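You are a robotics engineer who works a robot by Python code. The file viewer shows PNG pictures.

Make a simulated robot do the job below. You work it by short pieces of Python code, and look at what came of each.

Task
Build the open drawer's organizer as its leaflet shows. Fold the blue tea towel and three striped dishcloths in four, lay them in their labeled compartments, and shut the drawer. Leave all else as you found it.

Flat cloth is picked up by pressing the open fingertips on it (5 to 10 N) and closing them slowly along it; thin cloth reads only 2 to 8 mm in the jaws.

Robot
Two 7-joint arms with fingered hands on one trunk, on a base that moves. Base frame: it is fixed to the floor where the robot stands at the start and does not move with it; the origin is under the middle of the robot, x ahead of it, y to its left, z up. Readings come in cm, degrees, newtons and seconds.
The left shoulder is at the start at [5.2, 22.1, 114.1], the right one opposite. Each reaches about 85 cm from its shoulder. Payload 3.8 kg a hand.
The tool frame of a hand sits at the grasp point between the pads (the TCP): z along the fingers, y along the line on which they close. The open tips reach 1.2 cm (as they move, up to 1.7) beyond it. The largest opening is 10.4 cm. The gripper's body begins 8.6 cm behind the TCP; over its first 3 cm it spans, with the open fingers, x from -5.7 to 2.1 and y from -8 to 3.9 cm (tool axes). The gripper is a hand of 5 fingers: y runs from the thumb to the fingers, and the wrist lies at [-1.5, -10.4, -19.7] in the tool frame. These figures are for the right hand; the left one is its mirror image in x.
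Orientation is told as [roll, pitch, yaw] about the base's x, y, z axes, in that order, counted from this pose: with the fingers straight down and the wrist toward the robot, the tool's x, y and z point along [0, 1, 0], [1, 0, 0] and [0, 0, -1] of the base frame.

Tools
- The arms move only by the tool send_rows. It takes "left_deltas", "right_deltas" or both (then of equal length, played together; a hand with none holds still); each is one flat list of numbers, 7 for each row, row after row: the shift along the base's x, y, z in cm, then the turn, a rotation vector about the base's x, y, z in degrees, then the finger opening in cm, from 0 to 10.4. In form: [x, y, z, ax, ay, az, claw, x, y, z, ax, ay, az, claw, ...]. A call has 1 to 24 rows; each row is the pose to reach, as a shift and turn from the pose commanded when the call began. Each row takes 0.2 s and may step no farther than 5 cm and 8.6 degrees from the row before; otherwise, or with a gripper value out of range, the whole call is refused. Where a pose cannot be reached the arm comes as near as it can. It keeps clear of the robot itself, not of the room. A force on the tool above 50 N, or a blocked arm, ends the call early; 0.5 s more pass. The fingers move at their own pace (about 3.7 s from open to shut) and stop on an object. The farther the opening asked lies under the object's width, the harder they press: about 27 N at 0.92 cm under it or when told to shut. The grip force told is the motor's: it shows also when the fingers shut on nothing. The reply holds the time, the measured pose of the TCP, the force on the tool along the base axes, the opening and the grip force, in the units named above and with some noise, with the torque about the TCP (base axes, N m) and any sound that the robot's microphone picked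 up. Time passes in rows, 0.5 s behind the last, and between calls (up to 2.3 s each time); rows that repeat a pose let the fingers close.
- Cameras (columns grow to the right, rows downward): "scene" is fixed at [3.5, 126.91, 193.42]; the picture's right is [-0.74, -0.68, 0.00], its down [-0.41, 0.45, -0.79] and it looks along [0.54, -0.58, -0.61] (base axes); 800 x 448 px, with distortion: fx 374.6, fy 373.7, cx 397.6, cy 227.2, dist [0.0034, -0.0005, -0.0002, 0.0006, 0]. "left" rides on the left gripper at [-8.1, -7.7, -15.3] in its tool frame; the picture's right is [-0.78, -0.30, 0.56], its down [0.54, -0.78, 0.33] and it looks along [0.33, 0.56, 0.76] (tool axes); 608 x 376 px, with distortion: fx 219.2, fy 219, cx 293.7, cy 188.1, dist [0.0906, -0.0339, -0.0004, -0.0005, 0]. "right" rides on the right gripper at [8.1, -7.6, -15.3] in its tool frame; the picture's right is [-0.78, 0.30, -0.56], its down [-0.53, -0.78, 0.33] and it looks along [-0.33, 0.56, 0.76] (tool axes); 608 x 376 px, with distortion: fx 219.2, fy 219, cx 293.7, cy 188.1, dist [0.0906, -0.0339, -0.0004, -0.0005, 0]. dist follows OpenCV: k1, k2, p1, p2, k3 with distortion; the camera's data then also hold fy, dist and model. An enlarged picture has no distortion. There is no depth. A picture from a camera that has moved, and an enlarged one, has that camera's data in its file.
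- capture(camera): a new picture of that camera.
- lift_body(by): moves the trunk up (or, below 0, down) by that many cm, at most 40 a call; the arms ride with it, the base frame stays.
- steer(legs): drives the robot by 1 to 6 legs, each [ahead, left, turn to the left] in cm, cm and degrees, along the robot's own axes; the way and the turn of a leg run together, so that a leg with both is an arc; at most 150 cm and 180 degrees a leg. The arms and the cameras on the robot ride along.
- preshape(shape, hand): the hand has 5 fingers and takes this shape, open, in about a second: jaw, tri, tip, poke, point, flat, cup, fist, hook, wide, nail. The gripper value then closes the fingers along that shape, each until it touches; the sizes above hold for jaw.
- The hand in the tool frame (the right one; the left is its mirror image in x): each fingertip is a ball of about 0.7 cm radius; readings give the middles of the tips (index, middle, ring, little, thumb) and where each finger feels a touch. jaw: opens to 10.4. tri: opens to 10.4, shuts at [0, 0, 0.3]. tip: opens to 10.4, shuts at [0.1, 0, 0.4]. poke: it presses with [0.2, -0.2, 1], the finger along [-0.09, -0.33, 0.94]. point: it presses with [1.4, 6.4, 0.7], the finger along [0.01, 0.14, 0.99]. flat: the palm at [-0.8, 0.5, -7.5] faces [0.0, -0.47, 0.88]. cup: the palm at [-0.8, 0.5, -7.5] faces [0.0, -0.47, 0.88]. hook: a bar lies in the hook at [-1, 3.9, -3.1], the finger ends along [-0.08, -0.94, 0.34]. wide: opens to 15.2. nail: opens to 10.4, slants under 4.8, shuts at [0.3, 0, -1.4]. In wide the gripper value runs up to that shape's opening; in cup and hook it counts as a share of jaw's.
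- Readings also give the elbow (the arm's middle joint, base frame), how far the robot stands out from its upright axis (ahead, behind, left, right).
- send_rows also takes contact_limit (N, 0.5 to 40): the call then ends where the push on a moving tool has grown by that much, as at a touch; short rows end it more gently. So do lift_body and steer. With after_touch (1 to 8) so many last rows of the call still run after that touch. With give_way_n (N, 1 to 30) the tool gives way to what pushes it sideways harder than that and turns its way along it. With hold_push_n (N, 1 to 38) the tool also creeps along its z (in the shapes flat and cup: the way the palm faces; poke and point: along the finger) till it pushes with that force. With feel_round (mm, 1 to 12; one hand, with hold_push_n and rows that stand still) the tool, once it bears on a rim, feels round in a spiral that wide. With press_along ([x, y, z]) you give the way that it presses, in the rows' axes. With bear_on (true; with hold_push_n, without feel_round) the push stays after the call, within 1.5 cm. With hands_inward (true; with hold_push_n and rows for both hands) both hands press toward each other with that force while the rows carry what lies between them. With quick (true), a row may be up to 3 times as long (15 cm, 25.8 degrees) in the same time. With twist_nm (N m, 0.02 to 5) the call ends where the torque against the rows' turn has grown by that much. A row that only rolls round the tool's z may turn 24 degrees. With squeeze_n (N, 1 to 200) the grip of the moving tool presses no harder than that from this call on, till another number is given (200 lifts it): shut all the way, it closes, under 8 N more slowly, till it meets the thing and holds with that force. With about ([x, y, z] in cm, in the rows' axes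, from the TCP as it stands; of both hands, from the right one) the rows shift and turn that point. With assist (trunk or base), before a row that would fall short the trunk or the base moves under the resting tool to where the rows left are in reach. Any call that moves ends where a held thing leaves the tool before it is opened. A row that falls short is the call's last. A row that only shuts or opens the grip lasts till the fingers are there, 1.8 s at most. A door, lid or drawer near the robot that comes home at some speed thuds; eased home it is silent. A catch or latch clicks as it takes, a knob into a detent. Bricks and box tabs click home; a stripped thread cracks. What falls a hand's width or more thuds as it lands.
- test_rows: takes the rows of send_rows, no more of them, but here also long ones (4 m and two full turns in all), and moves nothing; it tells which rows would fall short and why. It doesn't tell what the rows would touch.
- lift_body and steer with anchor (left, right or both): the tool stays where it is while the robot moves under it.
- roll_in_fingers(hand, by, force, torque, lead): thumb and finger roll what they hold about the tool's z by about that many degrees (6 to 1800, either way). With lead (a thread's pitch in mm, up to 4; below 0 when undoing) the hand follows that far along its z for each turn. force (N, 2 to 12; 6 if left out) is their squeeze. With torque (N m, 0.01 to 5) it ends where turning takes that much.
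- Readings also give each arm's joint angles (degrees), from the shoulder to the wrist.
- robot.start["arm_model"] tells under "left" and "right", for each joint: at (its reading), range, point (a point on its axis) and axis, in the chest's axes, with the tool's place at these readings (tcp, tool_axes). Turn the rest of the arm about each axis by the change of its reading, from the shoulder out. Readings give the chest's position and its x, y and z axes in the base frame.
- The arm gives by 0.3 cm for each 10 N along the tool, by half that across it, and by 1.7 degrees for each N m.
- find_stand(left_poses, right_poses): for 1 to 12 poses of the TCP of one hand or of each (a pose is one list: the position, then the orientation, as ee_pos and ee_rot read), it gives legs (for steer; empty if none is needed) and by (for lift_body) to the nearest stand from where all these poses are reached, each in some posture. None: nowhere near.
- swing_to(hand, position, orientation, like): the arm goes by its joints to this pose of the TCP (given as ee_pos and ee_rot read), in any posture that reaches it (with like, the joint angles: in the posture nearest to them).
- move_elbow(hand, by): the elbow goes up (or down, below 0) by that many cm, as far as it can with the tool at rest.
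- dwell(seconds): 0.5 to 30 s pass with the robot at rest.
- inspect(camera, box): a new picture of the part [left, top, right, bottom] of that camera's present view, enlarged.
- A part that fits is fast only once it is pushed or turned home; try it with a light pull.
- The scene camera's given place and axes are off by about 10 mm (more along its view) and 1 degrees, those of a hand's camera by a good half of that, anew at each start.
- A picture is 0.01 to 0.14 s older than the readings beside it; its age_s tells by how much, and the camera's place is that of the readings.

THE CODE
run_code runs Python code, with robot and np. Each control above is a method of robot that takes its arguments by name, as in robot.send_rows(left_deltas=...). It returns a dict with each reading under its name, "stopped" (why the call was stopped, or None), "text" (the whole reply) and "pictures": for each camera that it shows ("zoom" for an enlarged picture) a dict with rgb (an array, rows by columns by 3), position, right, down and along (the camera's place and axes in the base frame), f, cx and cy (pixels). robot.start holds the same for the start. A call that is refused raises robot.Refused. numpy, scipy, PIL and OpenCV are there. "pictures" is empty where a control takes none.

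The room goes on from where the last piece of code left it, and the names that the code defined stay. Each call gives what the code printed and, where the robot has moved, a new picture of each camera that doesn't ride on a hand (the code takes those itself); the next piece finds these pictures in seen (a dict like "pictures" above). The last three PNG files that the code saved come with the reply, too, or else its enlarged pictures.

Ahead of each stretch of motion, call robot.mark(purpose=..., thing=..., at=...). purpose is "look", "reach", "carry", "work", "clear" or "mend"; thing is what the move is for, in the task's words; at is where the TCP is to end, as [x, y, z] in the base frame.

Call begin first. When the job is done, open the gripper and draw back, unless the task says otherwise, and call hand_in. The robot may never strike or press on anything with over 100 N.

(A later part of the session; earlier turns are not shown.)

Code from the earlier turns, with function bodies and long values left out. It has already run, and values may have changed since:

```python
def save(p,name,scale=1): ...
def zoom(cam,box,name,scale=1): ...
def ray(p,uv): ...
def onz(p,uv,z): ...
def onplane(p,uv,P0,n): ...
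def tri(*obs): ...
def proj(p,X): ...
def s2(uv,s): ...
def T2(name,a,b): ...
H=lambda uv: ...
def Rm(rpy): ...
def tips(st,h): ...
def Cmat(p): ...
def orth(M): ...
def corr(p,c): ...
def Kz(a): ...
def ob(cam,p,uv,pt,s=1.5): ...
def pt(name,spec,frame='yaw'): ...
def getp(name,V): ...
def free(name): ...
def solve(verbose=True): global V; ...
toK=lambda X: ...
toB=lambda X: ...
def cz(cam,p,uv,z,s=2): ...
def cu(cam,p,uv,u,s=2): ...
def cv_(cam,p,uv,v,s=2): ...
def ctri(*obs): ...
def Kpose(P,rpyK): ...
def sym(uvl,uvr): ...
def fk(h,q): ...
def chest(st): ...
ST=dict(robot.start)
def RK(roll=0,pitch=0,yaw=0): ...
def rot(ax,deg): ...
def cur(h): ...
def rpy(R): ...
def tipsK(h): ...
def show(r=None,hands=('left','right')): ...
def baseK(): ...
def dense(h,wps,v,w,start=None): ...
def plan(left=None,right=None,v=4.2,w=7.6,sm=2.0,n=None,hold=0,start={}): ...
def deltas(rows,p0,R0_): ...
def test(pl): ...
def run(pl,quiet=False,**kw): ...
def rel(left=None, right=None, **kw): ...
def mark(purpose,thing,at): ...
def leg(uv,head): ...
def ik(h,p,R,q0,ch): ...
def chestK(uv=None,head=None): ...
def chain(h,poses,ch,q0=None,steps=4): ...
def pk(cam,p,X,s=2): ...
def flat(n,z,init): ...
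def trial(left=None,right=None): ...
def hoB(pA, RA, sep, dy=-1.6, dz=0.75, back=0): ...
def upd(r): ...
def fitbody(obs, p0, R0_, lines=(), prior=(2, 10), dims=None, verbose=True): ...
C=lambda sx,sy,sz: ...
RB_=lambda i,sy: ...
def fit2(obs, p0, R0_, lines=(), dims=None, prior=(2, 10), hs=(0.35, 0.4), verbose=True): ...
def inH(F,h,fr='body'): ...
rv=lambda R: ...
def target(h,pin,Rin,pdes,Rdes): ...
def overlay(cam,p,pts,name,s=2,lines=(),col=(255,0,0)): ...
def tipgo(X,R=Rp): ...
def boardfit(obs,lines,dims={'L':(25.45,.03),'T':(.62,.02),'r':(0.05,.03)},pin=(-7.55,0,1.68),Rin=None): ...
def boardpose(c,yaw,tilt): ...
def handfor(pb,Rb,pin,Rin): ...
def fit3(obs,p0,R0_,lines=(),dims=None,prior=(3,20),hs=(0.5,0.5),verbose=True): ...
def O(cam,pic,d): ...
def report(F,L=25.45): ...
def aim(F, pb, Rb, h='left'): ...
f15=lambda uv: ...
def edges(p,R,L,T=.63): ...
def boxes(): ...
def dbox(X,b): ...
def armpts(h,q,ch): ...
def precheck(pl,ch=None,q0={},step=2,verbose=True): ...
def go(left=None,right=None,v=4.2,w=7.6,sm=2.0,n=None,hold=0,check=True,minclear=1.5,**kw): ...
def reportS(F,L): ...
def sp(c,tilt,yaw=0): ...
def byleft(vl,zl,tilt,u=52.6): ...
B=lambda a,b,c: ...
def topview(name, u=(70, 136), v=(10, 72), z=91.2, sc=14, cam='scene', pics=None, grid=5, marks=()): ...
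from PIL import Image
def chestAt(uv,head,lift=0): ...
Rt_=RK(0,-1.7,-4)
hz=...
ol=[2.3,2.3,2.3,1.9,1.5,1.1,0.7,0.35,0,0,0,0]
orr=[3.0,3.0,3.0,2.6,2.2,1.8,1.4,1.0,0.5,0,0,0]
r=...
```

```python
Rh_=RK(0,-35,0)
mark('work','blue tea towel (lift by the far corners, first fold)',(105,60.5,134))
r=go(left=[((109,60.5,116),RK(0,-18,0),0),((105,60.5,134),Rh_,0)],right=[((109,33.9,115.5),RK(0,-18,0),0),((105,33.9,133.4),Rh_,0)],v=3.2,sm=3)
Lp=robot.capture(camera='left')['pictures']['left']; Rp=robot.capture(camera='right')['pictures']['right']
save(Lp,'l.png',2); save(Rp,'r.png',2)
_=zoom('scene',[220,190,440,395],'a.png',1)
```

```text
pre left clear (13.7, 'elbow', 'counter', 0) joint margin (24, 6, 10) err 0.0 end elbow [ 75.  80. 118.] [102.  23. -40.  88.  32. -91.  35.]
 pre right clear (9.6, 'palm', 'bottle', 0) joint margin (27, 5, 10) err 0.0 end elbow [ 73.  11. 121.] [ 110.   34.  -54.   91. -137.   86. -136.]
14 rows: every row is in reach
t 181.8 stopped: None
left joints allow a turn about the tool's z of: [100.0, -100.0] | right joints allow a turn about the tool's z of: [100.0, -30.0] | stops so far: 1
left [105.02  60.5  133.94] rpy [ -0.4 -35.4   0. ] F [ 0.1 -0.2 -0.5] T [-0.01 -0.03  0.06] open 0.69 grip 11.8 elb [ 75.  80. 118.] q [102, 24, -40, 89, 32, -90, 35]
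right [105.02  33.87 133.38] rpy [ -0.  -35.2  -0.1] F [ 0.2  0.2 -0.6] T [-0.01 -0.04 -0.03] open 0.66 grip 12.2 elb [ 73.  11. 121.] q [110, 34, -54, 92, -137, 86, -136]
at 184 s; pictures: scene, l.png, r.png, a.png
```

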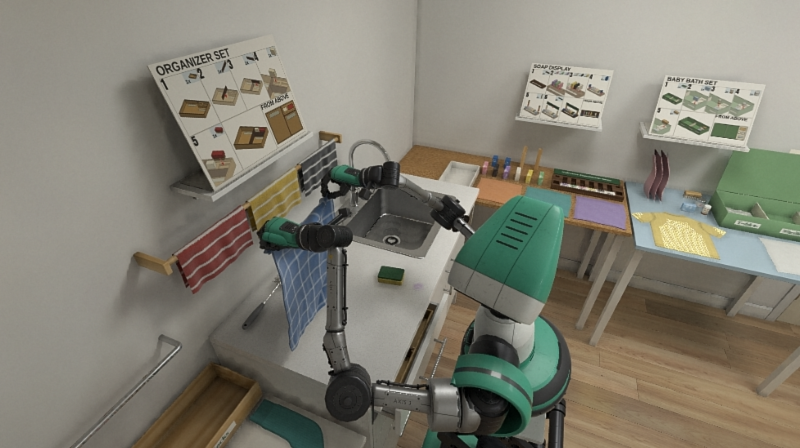

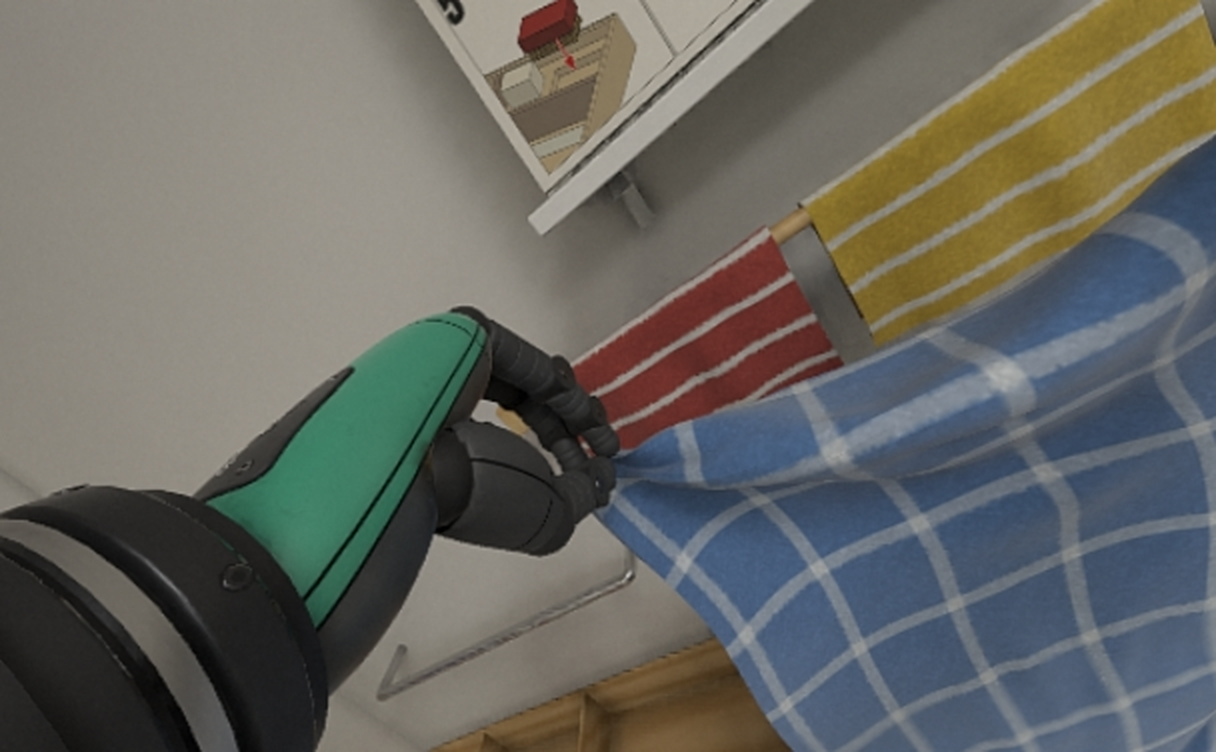

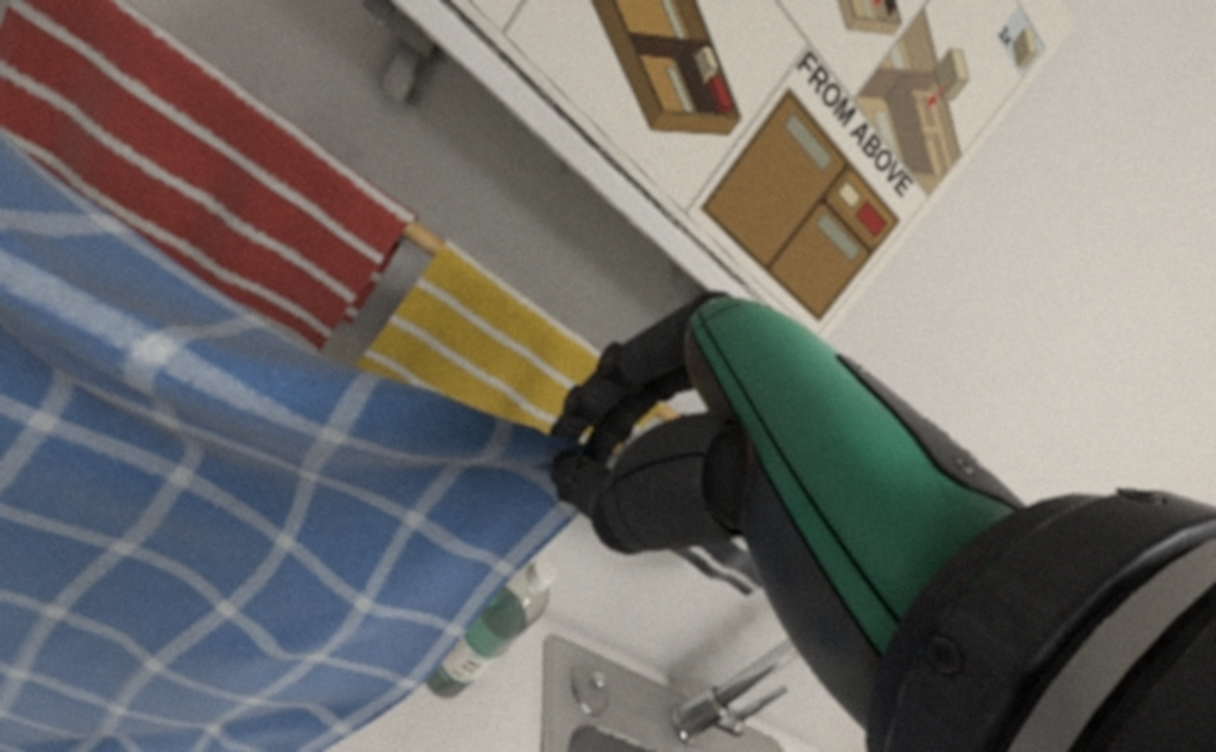

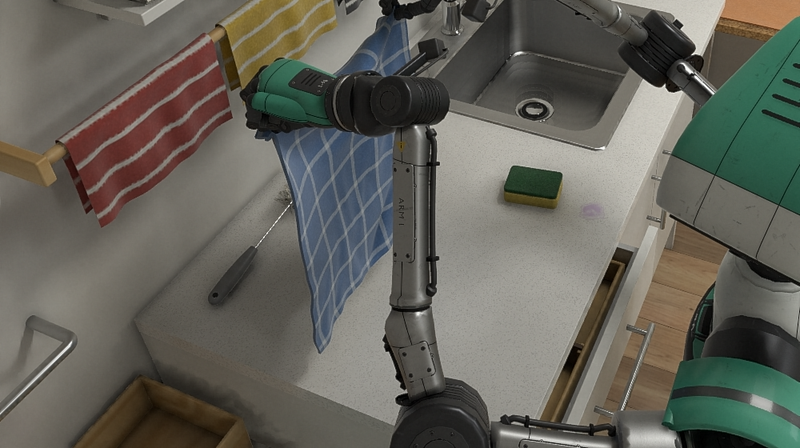

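```python
za=zoom('scene',[270,250,370,360],'a.png',1)
Image.open('a.png').resize((Image.open('a.png').width*2,Image.open('a.png').height*2),Image.LANCZOS).save('a.png')
print(Image.open('a.png').size)
za0=zoom('scene',[220,190,440,395],'b.png',1)
for vv in (62,63): print(cv_('scene',za0,(320,353),vv,1))
for uu in (104,105,106,107): print(cu('scene',za0,(320,353),uu,1),cu('scene',za0,(390,247),uu,1))
print(ctri(('left',Lp,(1003,378)),('right',Rp,(152,357))), ctri(('left',Lp,(835,447)),('right',Rp,(152,357))))
```

```text
(1600, 896)
[105.67  62.    92.14]
[104.63  63.    94.  ]
[104.    63.61  95.14] [104.    44.48  97.13]
[105.    62.65  93.34] [105.    43.16  95.37]
[106.    61.68  91.55] [106.    41.84  93.61]
[107.    60.72  89.75] [107.    40.53  91.85]
(array([103.2 ,  46.94, 130.39]), [0.08, 0.08]) (array([114.75,  51.71, 120.52]), [0.3, 0.3])
at 184 s; pictures: a.png, b.png
```

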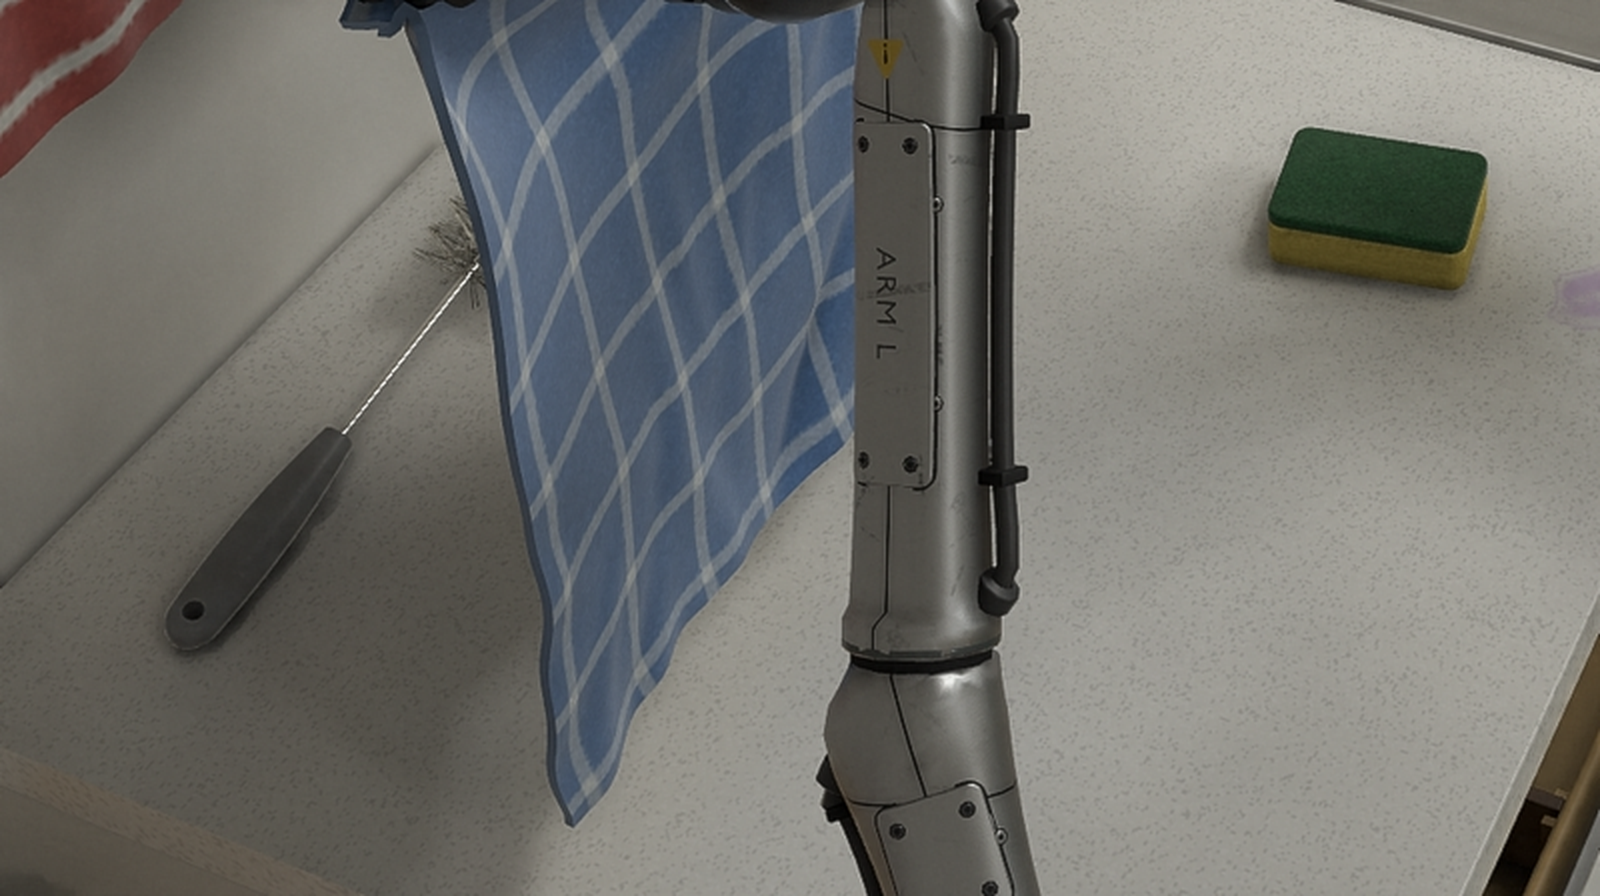

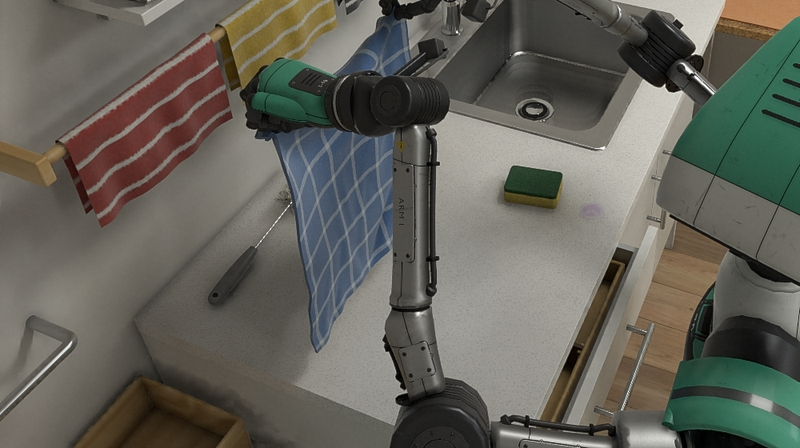

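```python
mark('work','blue tea towel (lay its lower half down, first fold)',(92.5,57.8,126.5))
Rh2=RK(0,-25,0)
r=go(left=[((104,60.7,131),RK(0,-31,0),0),((100,60.75,126.5),Rh2,0)],right=[((104,33.7,130.4),RK(0,-31,0),0),((100,33.65,125.9),Rh2,0)],v=1.6,sm=2)
if not r['stopped']:
    r=upd(robot.steer(legs=[[-7.5,-2.5,0]])); show(r); print(baseK())
Lp=robot.capture(camera='left')['pictures']['left']; Rp=robot.capture(camera='right')['pictures']['right']
save(Lp,'l.png',2); save(Rp,'r.png',2)
za=zoom('scene',[250,210,430,395],'a.png',2)
```

```text
pre left clear (16.3, 'palm', 'shelf', 0) joint margin (13, 6, 6) err 0.0 end elbow [ 74.  82. 115.] [  95.   28.  -38.  102.   38. -102.   40.]
 pre right clear (16.3, 'palm', 'shelf', 0) joint margin (20, 6, 7) err 0.0 end elbow [ 72.   9. 119.] [ 105.   40.  -53.  104. -130.   95. -130.]
8 rows: every row is in reach
t 186.9 stopped: None
left joints allow a turn about the tool's z of: [130.0, -120.0] | right joints allow a turn about the tool's z of: [130.0, -30.0] | stops so far: 1
left [100.    60.77 126.53] rpy [  0.2 -24.6   0.1] F [ 0.   0.1 -0.3] T [-0.02 -0.01  0.04] open 0.69 grip 11.8 elb [ 74.  82. 115.] q [95, 28, -39, 102, 38, -102, 40]
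right [ 99.98  33.59 125.87] rpy [ -0.1 -24.9   0.1] F [ 0.5  0.2 -0.4] T [ 0.    0.01 -0.01] open 0.66 grip 11.9 elb [ 72.   9. 119.] q [104, 40, -53, 105, -131, 95, -131]
t 188.9 stopped: None
stops so far: 1
left [ 92.67  58.   126.42] rpy [  0.2 -24.7   0. ] F [-0.1 -0.1 -0.5] T [-0.01 -0.04  0.05] open 0.69 grip 12.0 elb [ 66.  79. 115.] q [94, 28, -39, 102, 38, -102, 40]
right [ 92.65  30.93 125.69] rpy [ -0.  -25.1   0. ] F [ 0.3  0.3 -0.2] T [-0.03  0.03 -0.02] open 0.66 grip 12.2 elb [ 65.   6. 119.] q [104, 40, -53, 105, -131, 95, -130]
(array([35.16, 44.81]), 1.1000000000000014)
at 191 s; pictures: scene, l.png, r.png, a.png
```

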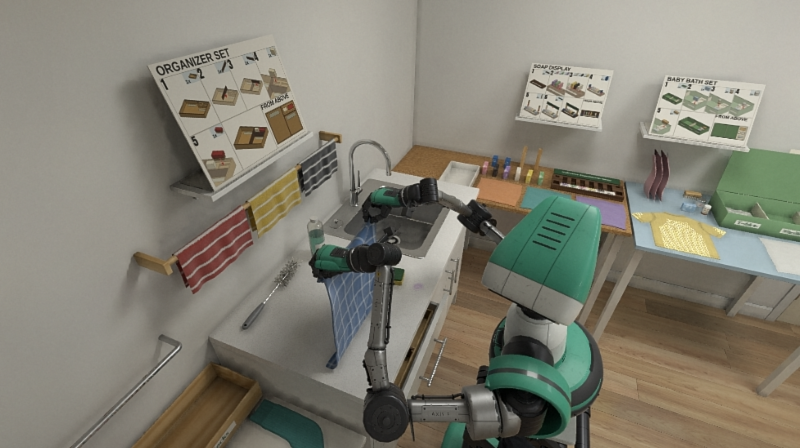

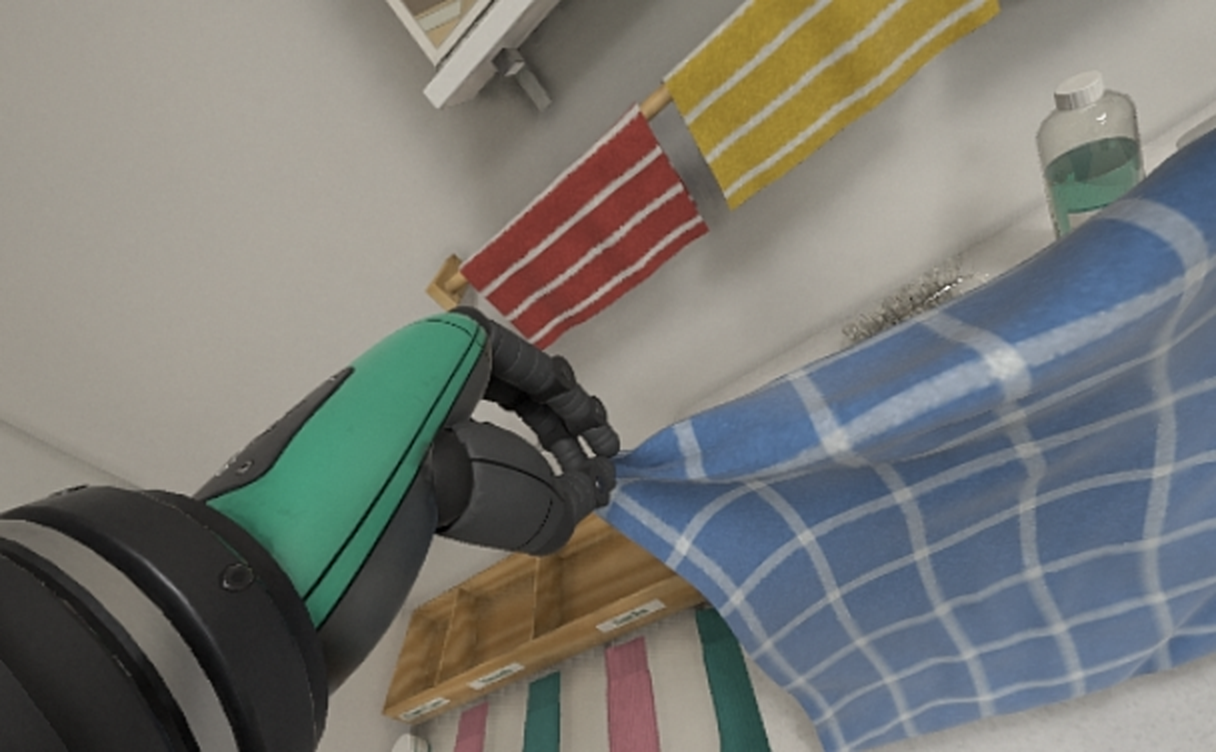

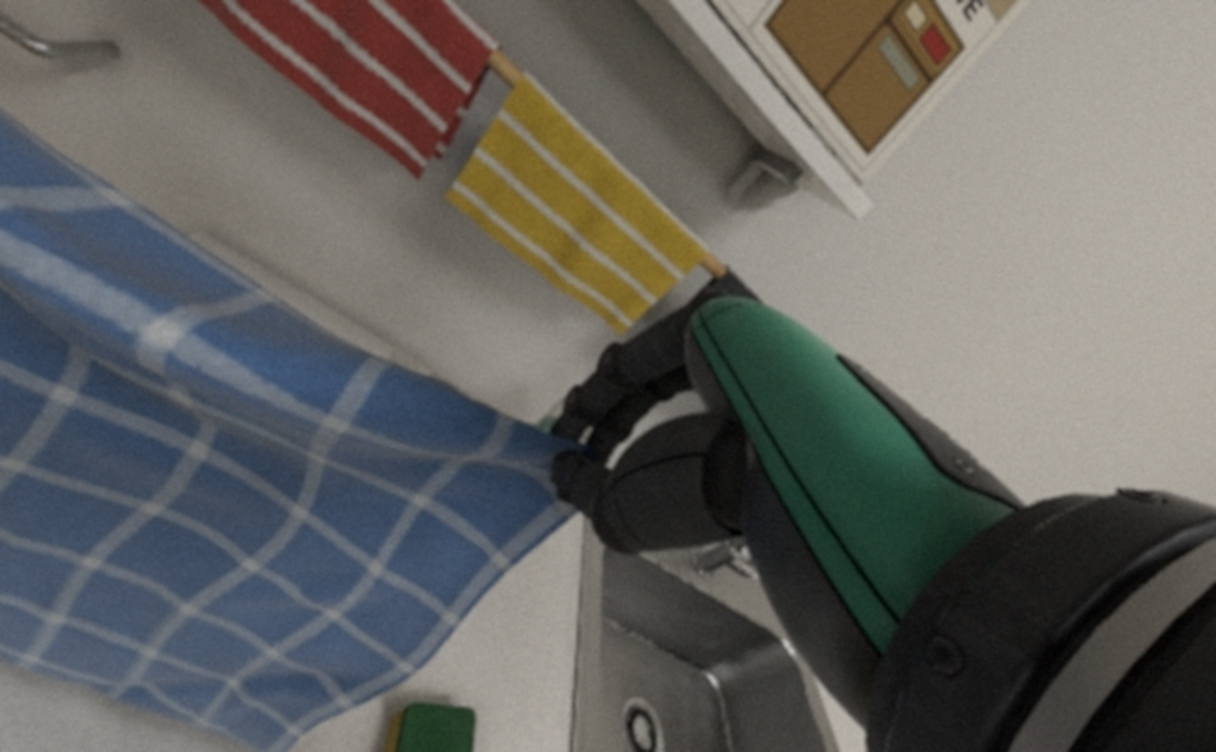

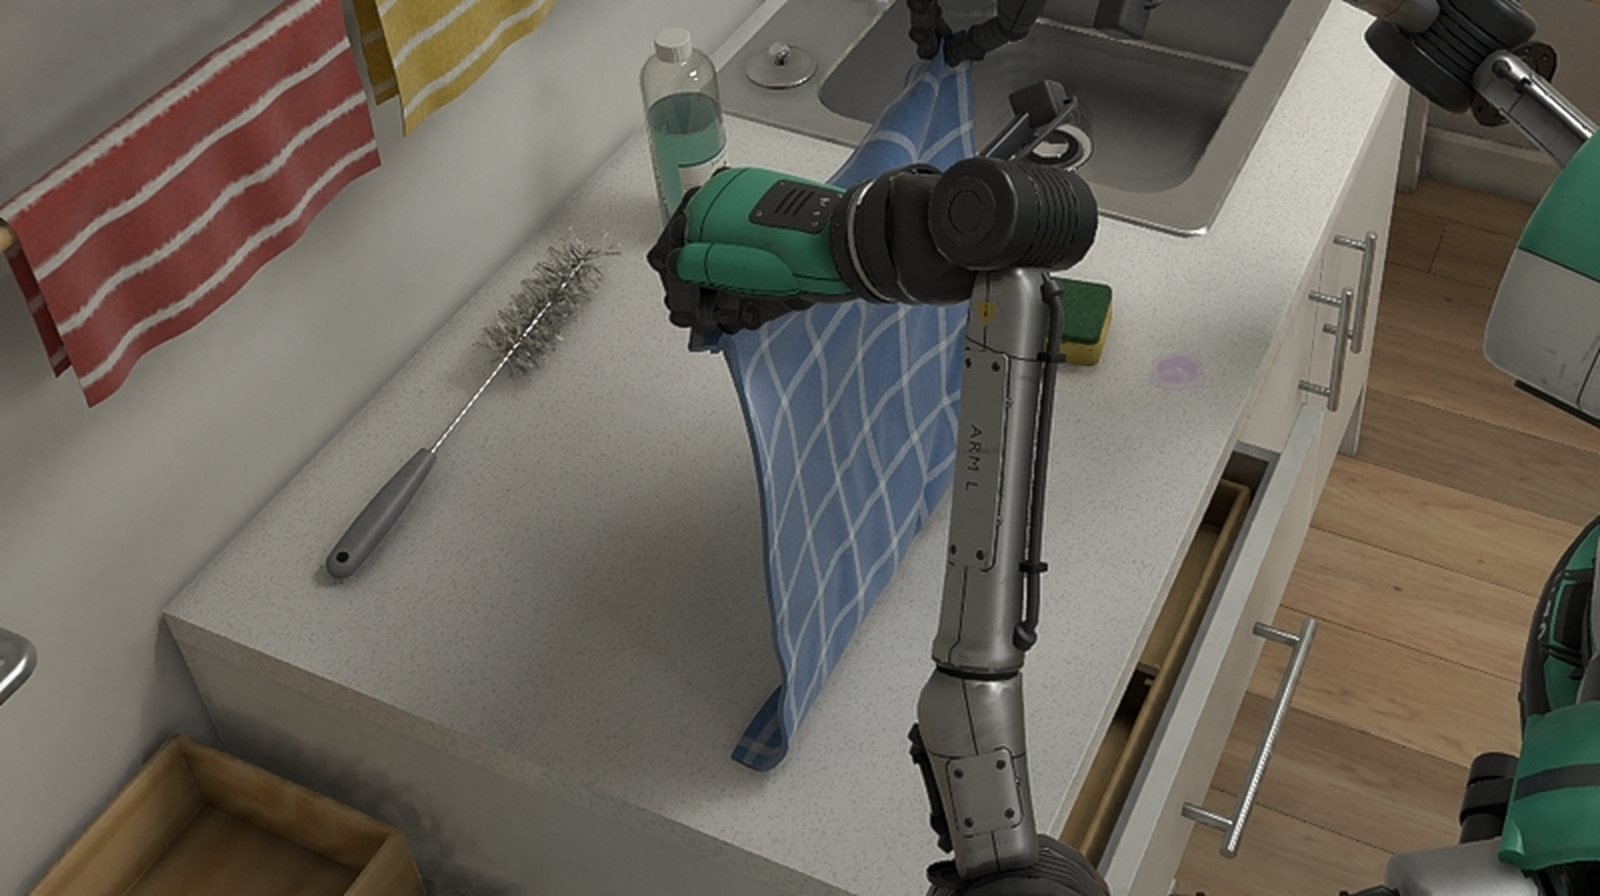

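```python
for uv in [(733,758),(770,768),(786,745),(778,688)]: print(cz('scene',za,uv,91.3))
print(cv_('scene',za,(786,740),60.3),cv_('scene',za,(765,500),60.3))
for uv in [(880,745),(1000,712),(1130,680),(1210,655)]: print('L',cz('left',Lp,uv,92))
for uv in [(20,668),(120,702),(250,742)]: print('R',cz('right',Rp,uv,92))
zl=zoom('left',[400,230,608,376],'l.png',2)
```

```text
[93.93 62.21 91.3 ]
[91.43 61.94 91.3 ]
[91.31 60.14 91.3 ]
[93.86 56.66 91.3 ]
[91.13 60.3  92.16] [ 90.16  60.3  115.12]
L [90.91 58.73 92.  ]
L [90.98 50.54 92.  ]
L [90.66 43.06 92.  ]
L [90.38 38.61 92.  ]
R [91.02 45.85 92.  ]
R [90.96 40.18 92.  ]
R [90.76 32.01 92.  ]
at 191 s; pictures: l.png
```

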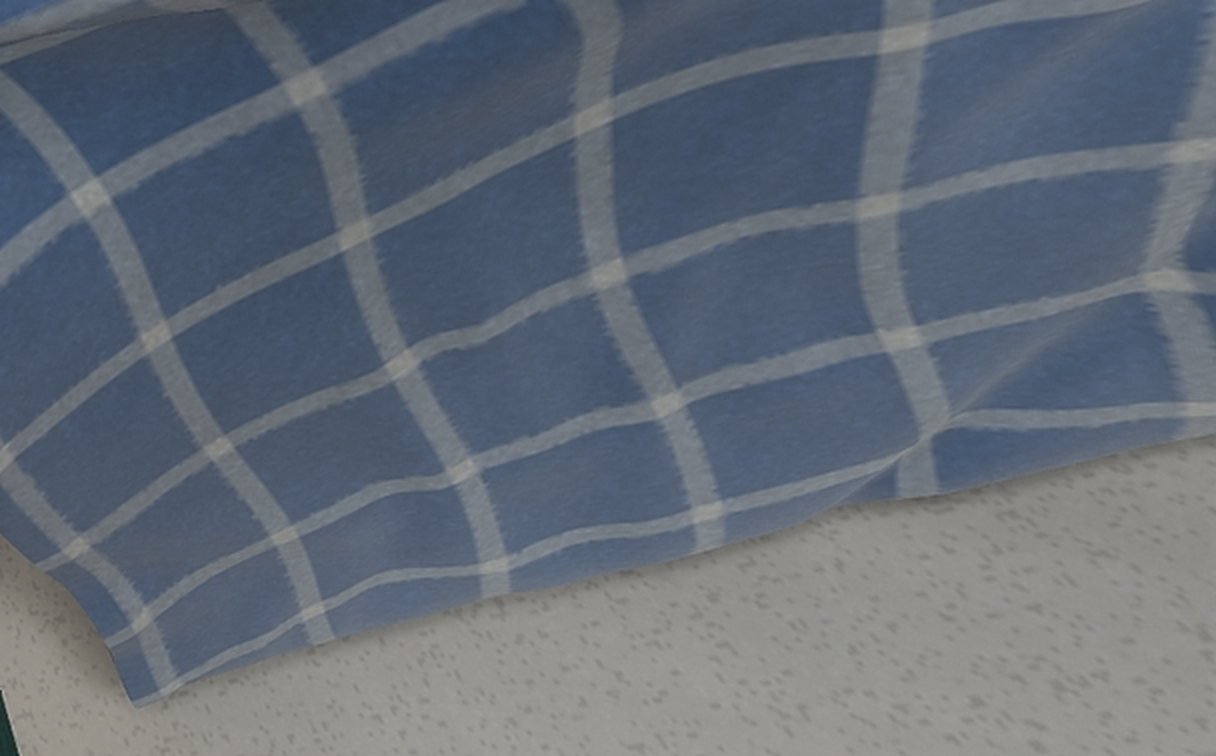

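```python
for uv in [(135,706),(172,690),(320,638),(495,592),(712,550),(920,493)]: print('L',cz('left',zl,uv,92))
print('edge pts left cam',[cu('left',zl,uv,90.8).round(1) for uv in [(105,645),(48,570),(143,615),(78,550),(0,462)]])
print('stripe3 ',[cu('left',zl,uv,91).round(1).tolist() for uv in [(495,565),(460,470),(400,362),(355,238),(305,85)]])
print('stripe4 ',[cu('left',zl,uv,91).round(1).tolist() for uv in [(708,513),(665,402),(605,275),(590,118)]])
print('stripe5 ',[cu('left',zl,uv,91).round(1).tolist() for uv in [(928,430),(903,338),(878,205),(903,38)]])
zr=zoom('right',[0,230,208,376],'r.png',2)
```

```text
L [90.37 62.6  92.  ]
L [90.52 61.27 92.  ]
L [90.8  56.36 92.  ]
L [90.77 51.28 92.  ]
L [90.44 45.91 92.  ]
L [90.48 41.1  92.  ]
edge pts left cam [array([90.8, 61.6, 96.4]), array([ 90.8,  60.5, 102.9]), array([90.8, 59.8, 97.8]), array([ 90.8,  59.3, 103.6]), array([ 90.8,  58.6, 109.7])]
stripe3  [[91.0, 50.8, 93.3], [91.0, 50.1, 100.5], [91.0, 49.8, 107.3], [91.0, 49.2, 113.0], [91.0, 48.5, 118.4]]
stripe4  [[91.0, 45.5, 92.8], [91.0, 45.4, 100.8], [91.0, 45.5, 108.0], [91.0, 44.7, 113.9]]
stripe5  [[91.0, 40.4, 94.3], [91.0, 40.6, 100.3], [91.0, 40.7, 106.9], [91.0, 40.0, 112.6]]
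at 191 s; pictures: r.png
```

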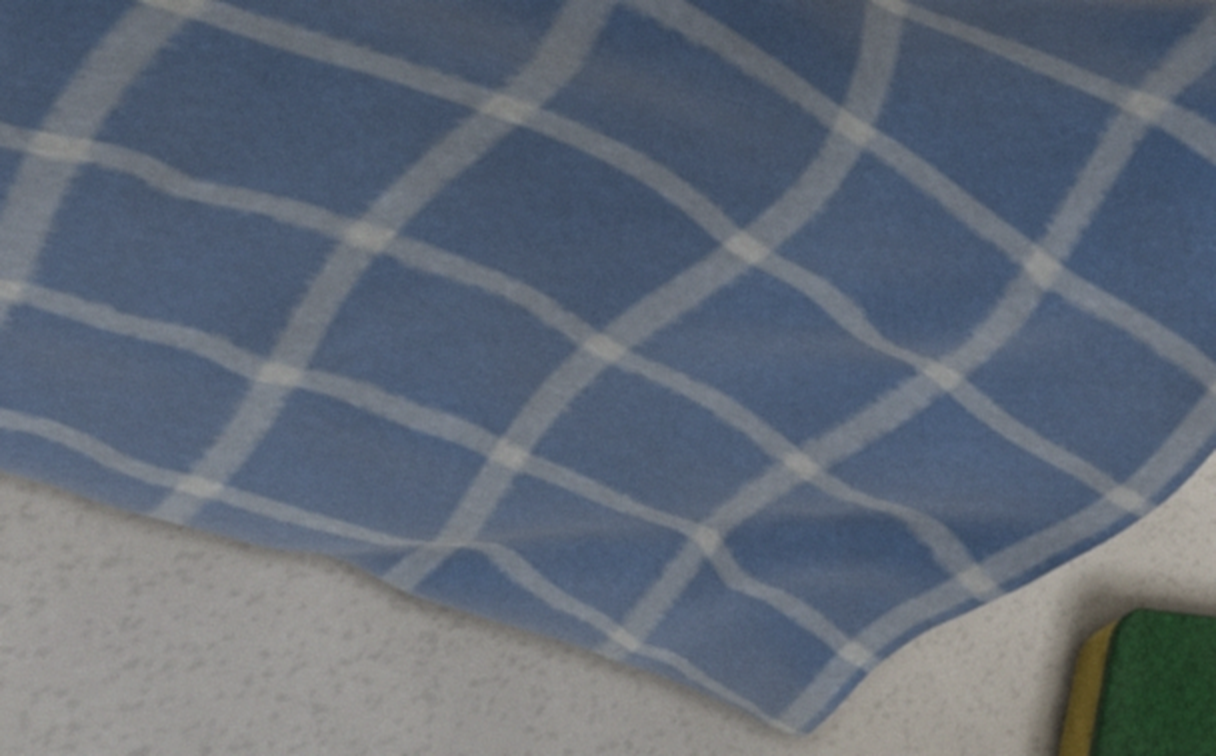

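```python
for un,pt_ in ((75,-5),(75.5,-8),(76,-8),(77,-10)):
    wl=[((84,58.6,117.5),RK(0,-17,0),0),((un,59,109.3),RK(0,pt_,0),0),((84,59.5,105),RK(0,-3,0),0)]
    wr=[((84,31.5,116.8),RK(0,-17,0),0),((un,31.9,108.6),RK(0,pt_,0),0),((84,32.4,104.3),RK(0,-3,0),0)]
    pl=plan(left=wl,right=wr,v=2.2,sm=1); print(un,pt_); precheck(pl); test(pl)
```

```text
75 -5
 pre left clear (17.9, 'palm', 'counter', 16) joint margin (0, 6, 8) err 0.0 end elbow [ 61.  86. 107.] [  73.   45.  -44.  124.   51. -103.   55.]
 pre right clear (17.2, 'palm', 'counter', 16) joint margin (6, 4, 10) err 0.0 end elbow [ 62.   2. 111.] [  84.   49.  -58.  125. -125.   98. -115.]
17 rows: every row is in reach
75.5 -8
 pre left clear (17.9, 'palm', 'counter', 16) joint margin (0, 6, 8) err 0.0 end elbow [ 61.  86. 106.] [  71.   44.  -42.  124.   49. -104.   54.]
 pre right clear (17.2, 'elbow', 'counter', 16) joint margin (5, 4, 10) err 0.0 end elbow [ 62.   2. 111.] [  84.   49.  -58.  125. -125.   98. -115.]
17 rows: every row is in reach
76 -8
 pre left clear (17.9, 'palm', 'counter', 16) joint margin (0, 6, 8) err 0.0 end elbow [ 61.  86. 106.] [  70.   43.  -41.  124.   49. -105.   54.]
 pre right clear (17.2, 'elbow', 'counter', 16) joint margin (6, 4, 10) err 0.0 end elbow [ 62.   2. 111.] [  84.   49.  -58.  125. -125.   98. -115.]
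17 rows: every row is in reach
77 -10
 pre left clear (17.9, 'palm', 'counter', 15) joint margin (0, 6, 8) err 0.0 end elbow [ 61.  85. 105.] [  68.   42.  -39.  124.   47. -106.   52.]
 pre right clear (17.2, 'elbow', 'counter', 15) joint margin (5, 4, 10) err 0.0 end elbow [ 62.   2. 111.] [  84.   49.  -58.  125. -125.   98. -115.]
16 rows: every row is in reach
at 191 s; pictures: scene
```

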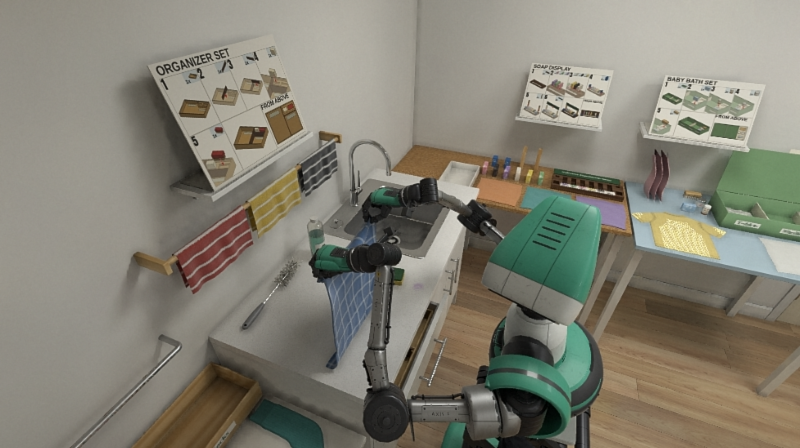

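```python
mark('work','blue tea towel (first fold)',(76,59.5,109.7))
wl=[((84.3,58.8,118),RK(0,-18,0),0),((76,59.5,109.7),RK(0,-8,0),0)]
wr=[((84.3,31.7,117.3),RK(0,-18,0),0),((76,32.4,109.0),RK(0,-8,0),0)]
r=go(left=wl,right=wr,v=2.0,sm=2)
_=topview('t.png',u=(68,110),v=(22,70),sc=18)
za=zoom('scene',[290,250,440,395],'a.png',2)
```

```text
pre left clear (20.2, 'elbow', 'counter', 8) joint margin (0, 6, 8) err 0.0 end elbow [ 60.  87. 108.] [  73.   46.  -35.  140.   57. -115.   63.]
 pre right clear (19.5, 'elbow', 'counter', 13) joint margin (4, 4, 12) err 0.0 end elbow [ 61.   1. 113.] [  88.   52.  -52.  140. -117.  108. -106.]
14 rows: every row is in reach
t 194.4 stopped: None
left joints allow a turn about the tool's z of: [230.0, -130.0] | right joints allow a turn about the tool's z of: [280.0, -50.0] | stops so far: 1
left [ 75.86  59.46 109.75] rpy [ 0.  -8.  -0.1] F [ 0.1  0.2 -0.2] T [-0.02 -0.    0.  ] open 0.69 grip 12.2 elb [ 58.  90. 113.] q [86, 56, -48, 140, 65, -105, 69]
right [ 75.85  32.29 109.09] rpy [ 0.  -7.9 -0.1] F [ 0.3  0.2 -0.4] T [-0.02  0.01 -0.01] open 0.66 grip 11.7 elb [ 60.   0. 115.] q [95, 55, -58, 140, -114, 104, -104]
at 195 s; pictures: scene, t.png, a.png
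```

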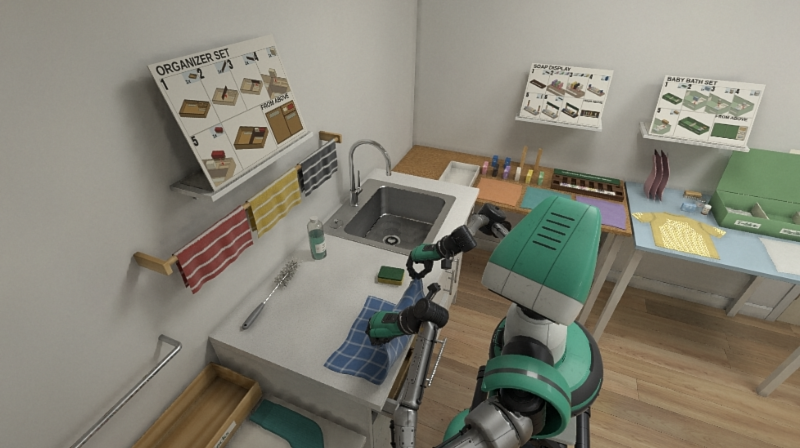

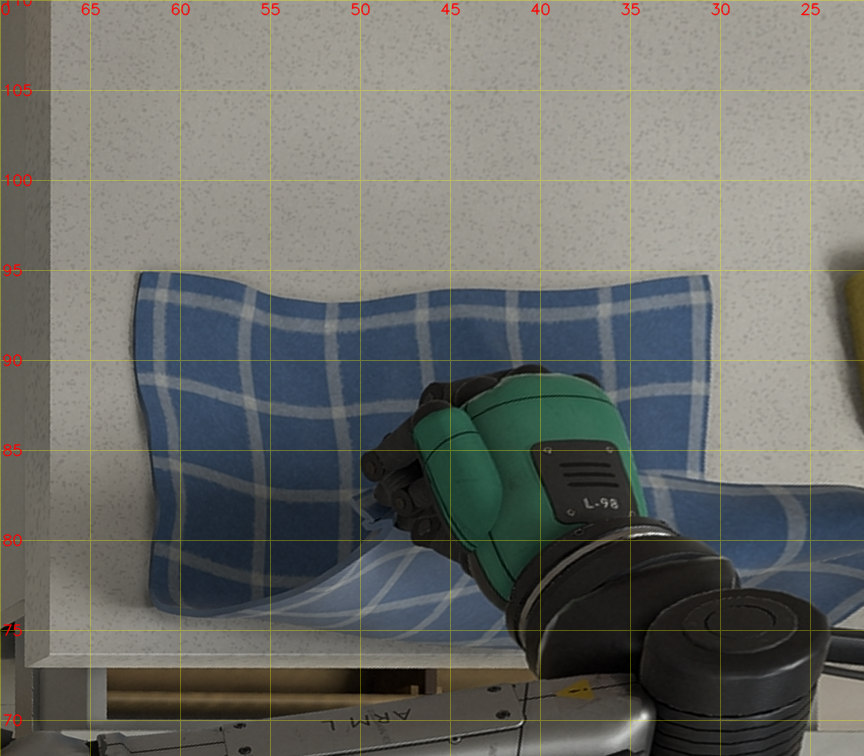

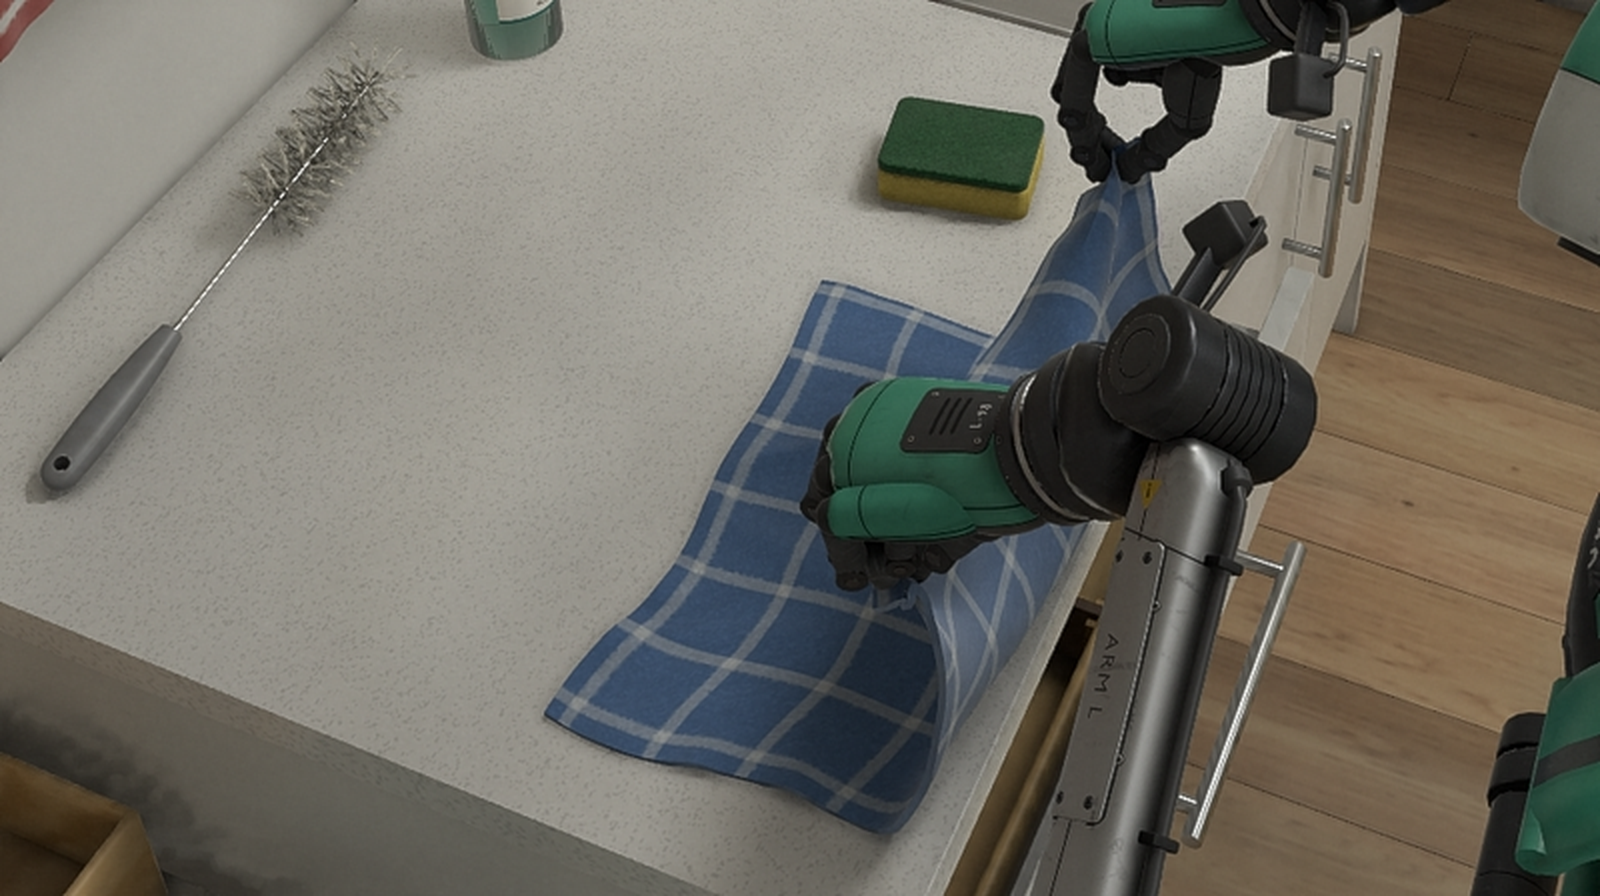

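```python
mark('work','blue tea towel (first fold)',(90.1,60,93.5))
P_=[(83,105.5,-6),(88.3,100.2,-3),(90.1,96.5,-1),(90.1,94.2,0)]
wl=[((u,59.6+0.15*i,z),RK(0,p_,0),0) for i,(u,z,p_) in enumerate(P_)]
wr=[((u,32.4+0.15*i,z-0.65),RK(0,p_,0),0) for i,(u,z,p_) in enumerate(P_)]
r=go(left=wl,right=wr,v=1.8,sm=2)
_=topview('l.png',u=(70,105),v=(25,68),sc=20,cam='left')
_=topview('r.png',u=(70,105),v=(25,68),sc=20,cam='right')
za=zoom('scene',[290,250,440,395],'a.png',2)
```

```text
pre left clear (7.1, 'palm', 'counter', 14) joint margin (5, 4, 0) err 0.0 end elbow [ 60.  87. 107.] [ 74.  48. -63. 111.  47. -82.  55.]
 pre right clear (6.5, 'palm', 'counter', 14) joint margin (4, 4, 0) err 0.0 end elbow [ 63.   4. 109.] [  81.   46.  -73.  111. -132.   81. -117.]
15 rows: every row is in reach
t 198.2 stopped: None
left joints allow a turn about the tool's z of: [190.0, -140.0] | right joints allow a turn about the tool's z of: [310.0, -40.0] | stops so far: 1
left [90.07 60.03 94.23] rpy [-0.1 -0.4 -0.1] F [ 0.3 -0.2  0.3] T [0.04 0.05 0.04] open 0.69 grip 12.0 elb [ 60.  87. 107.] q [73, 48, -62, 112, 47, -82, 56]
right [90.11 32.9  93.55] rpy [-0.2 -0.2  0.3] F [ 0.3  0.1 -0.2] T [-0.02  0.01  0.  ] open 0.66 grip 11.9 elb [ 62.   4. 109.] q [81, 46, -73, 111, -132, 81, -117]
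at 200 s; pictures: scene, l.png, r.png, a.png
```

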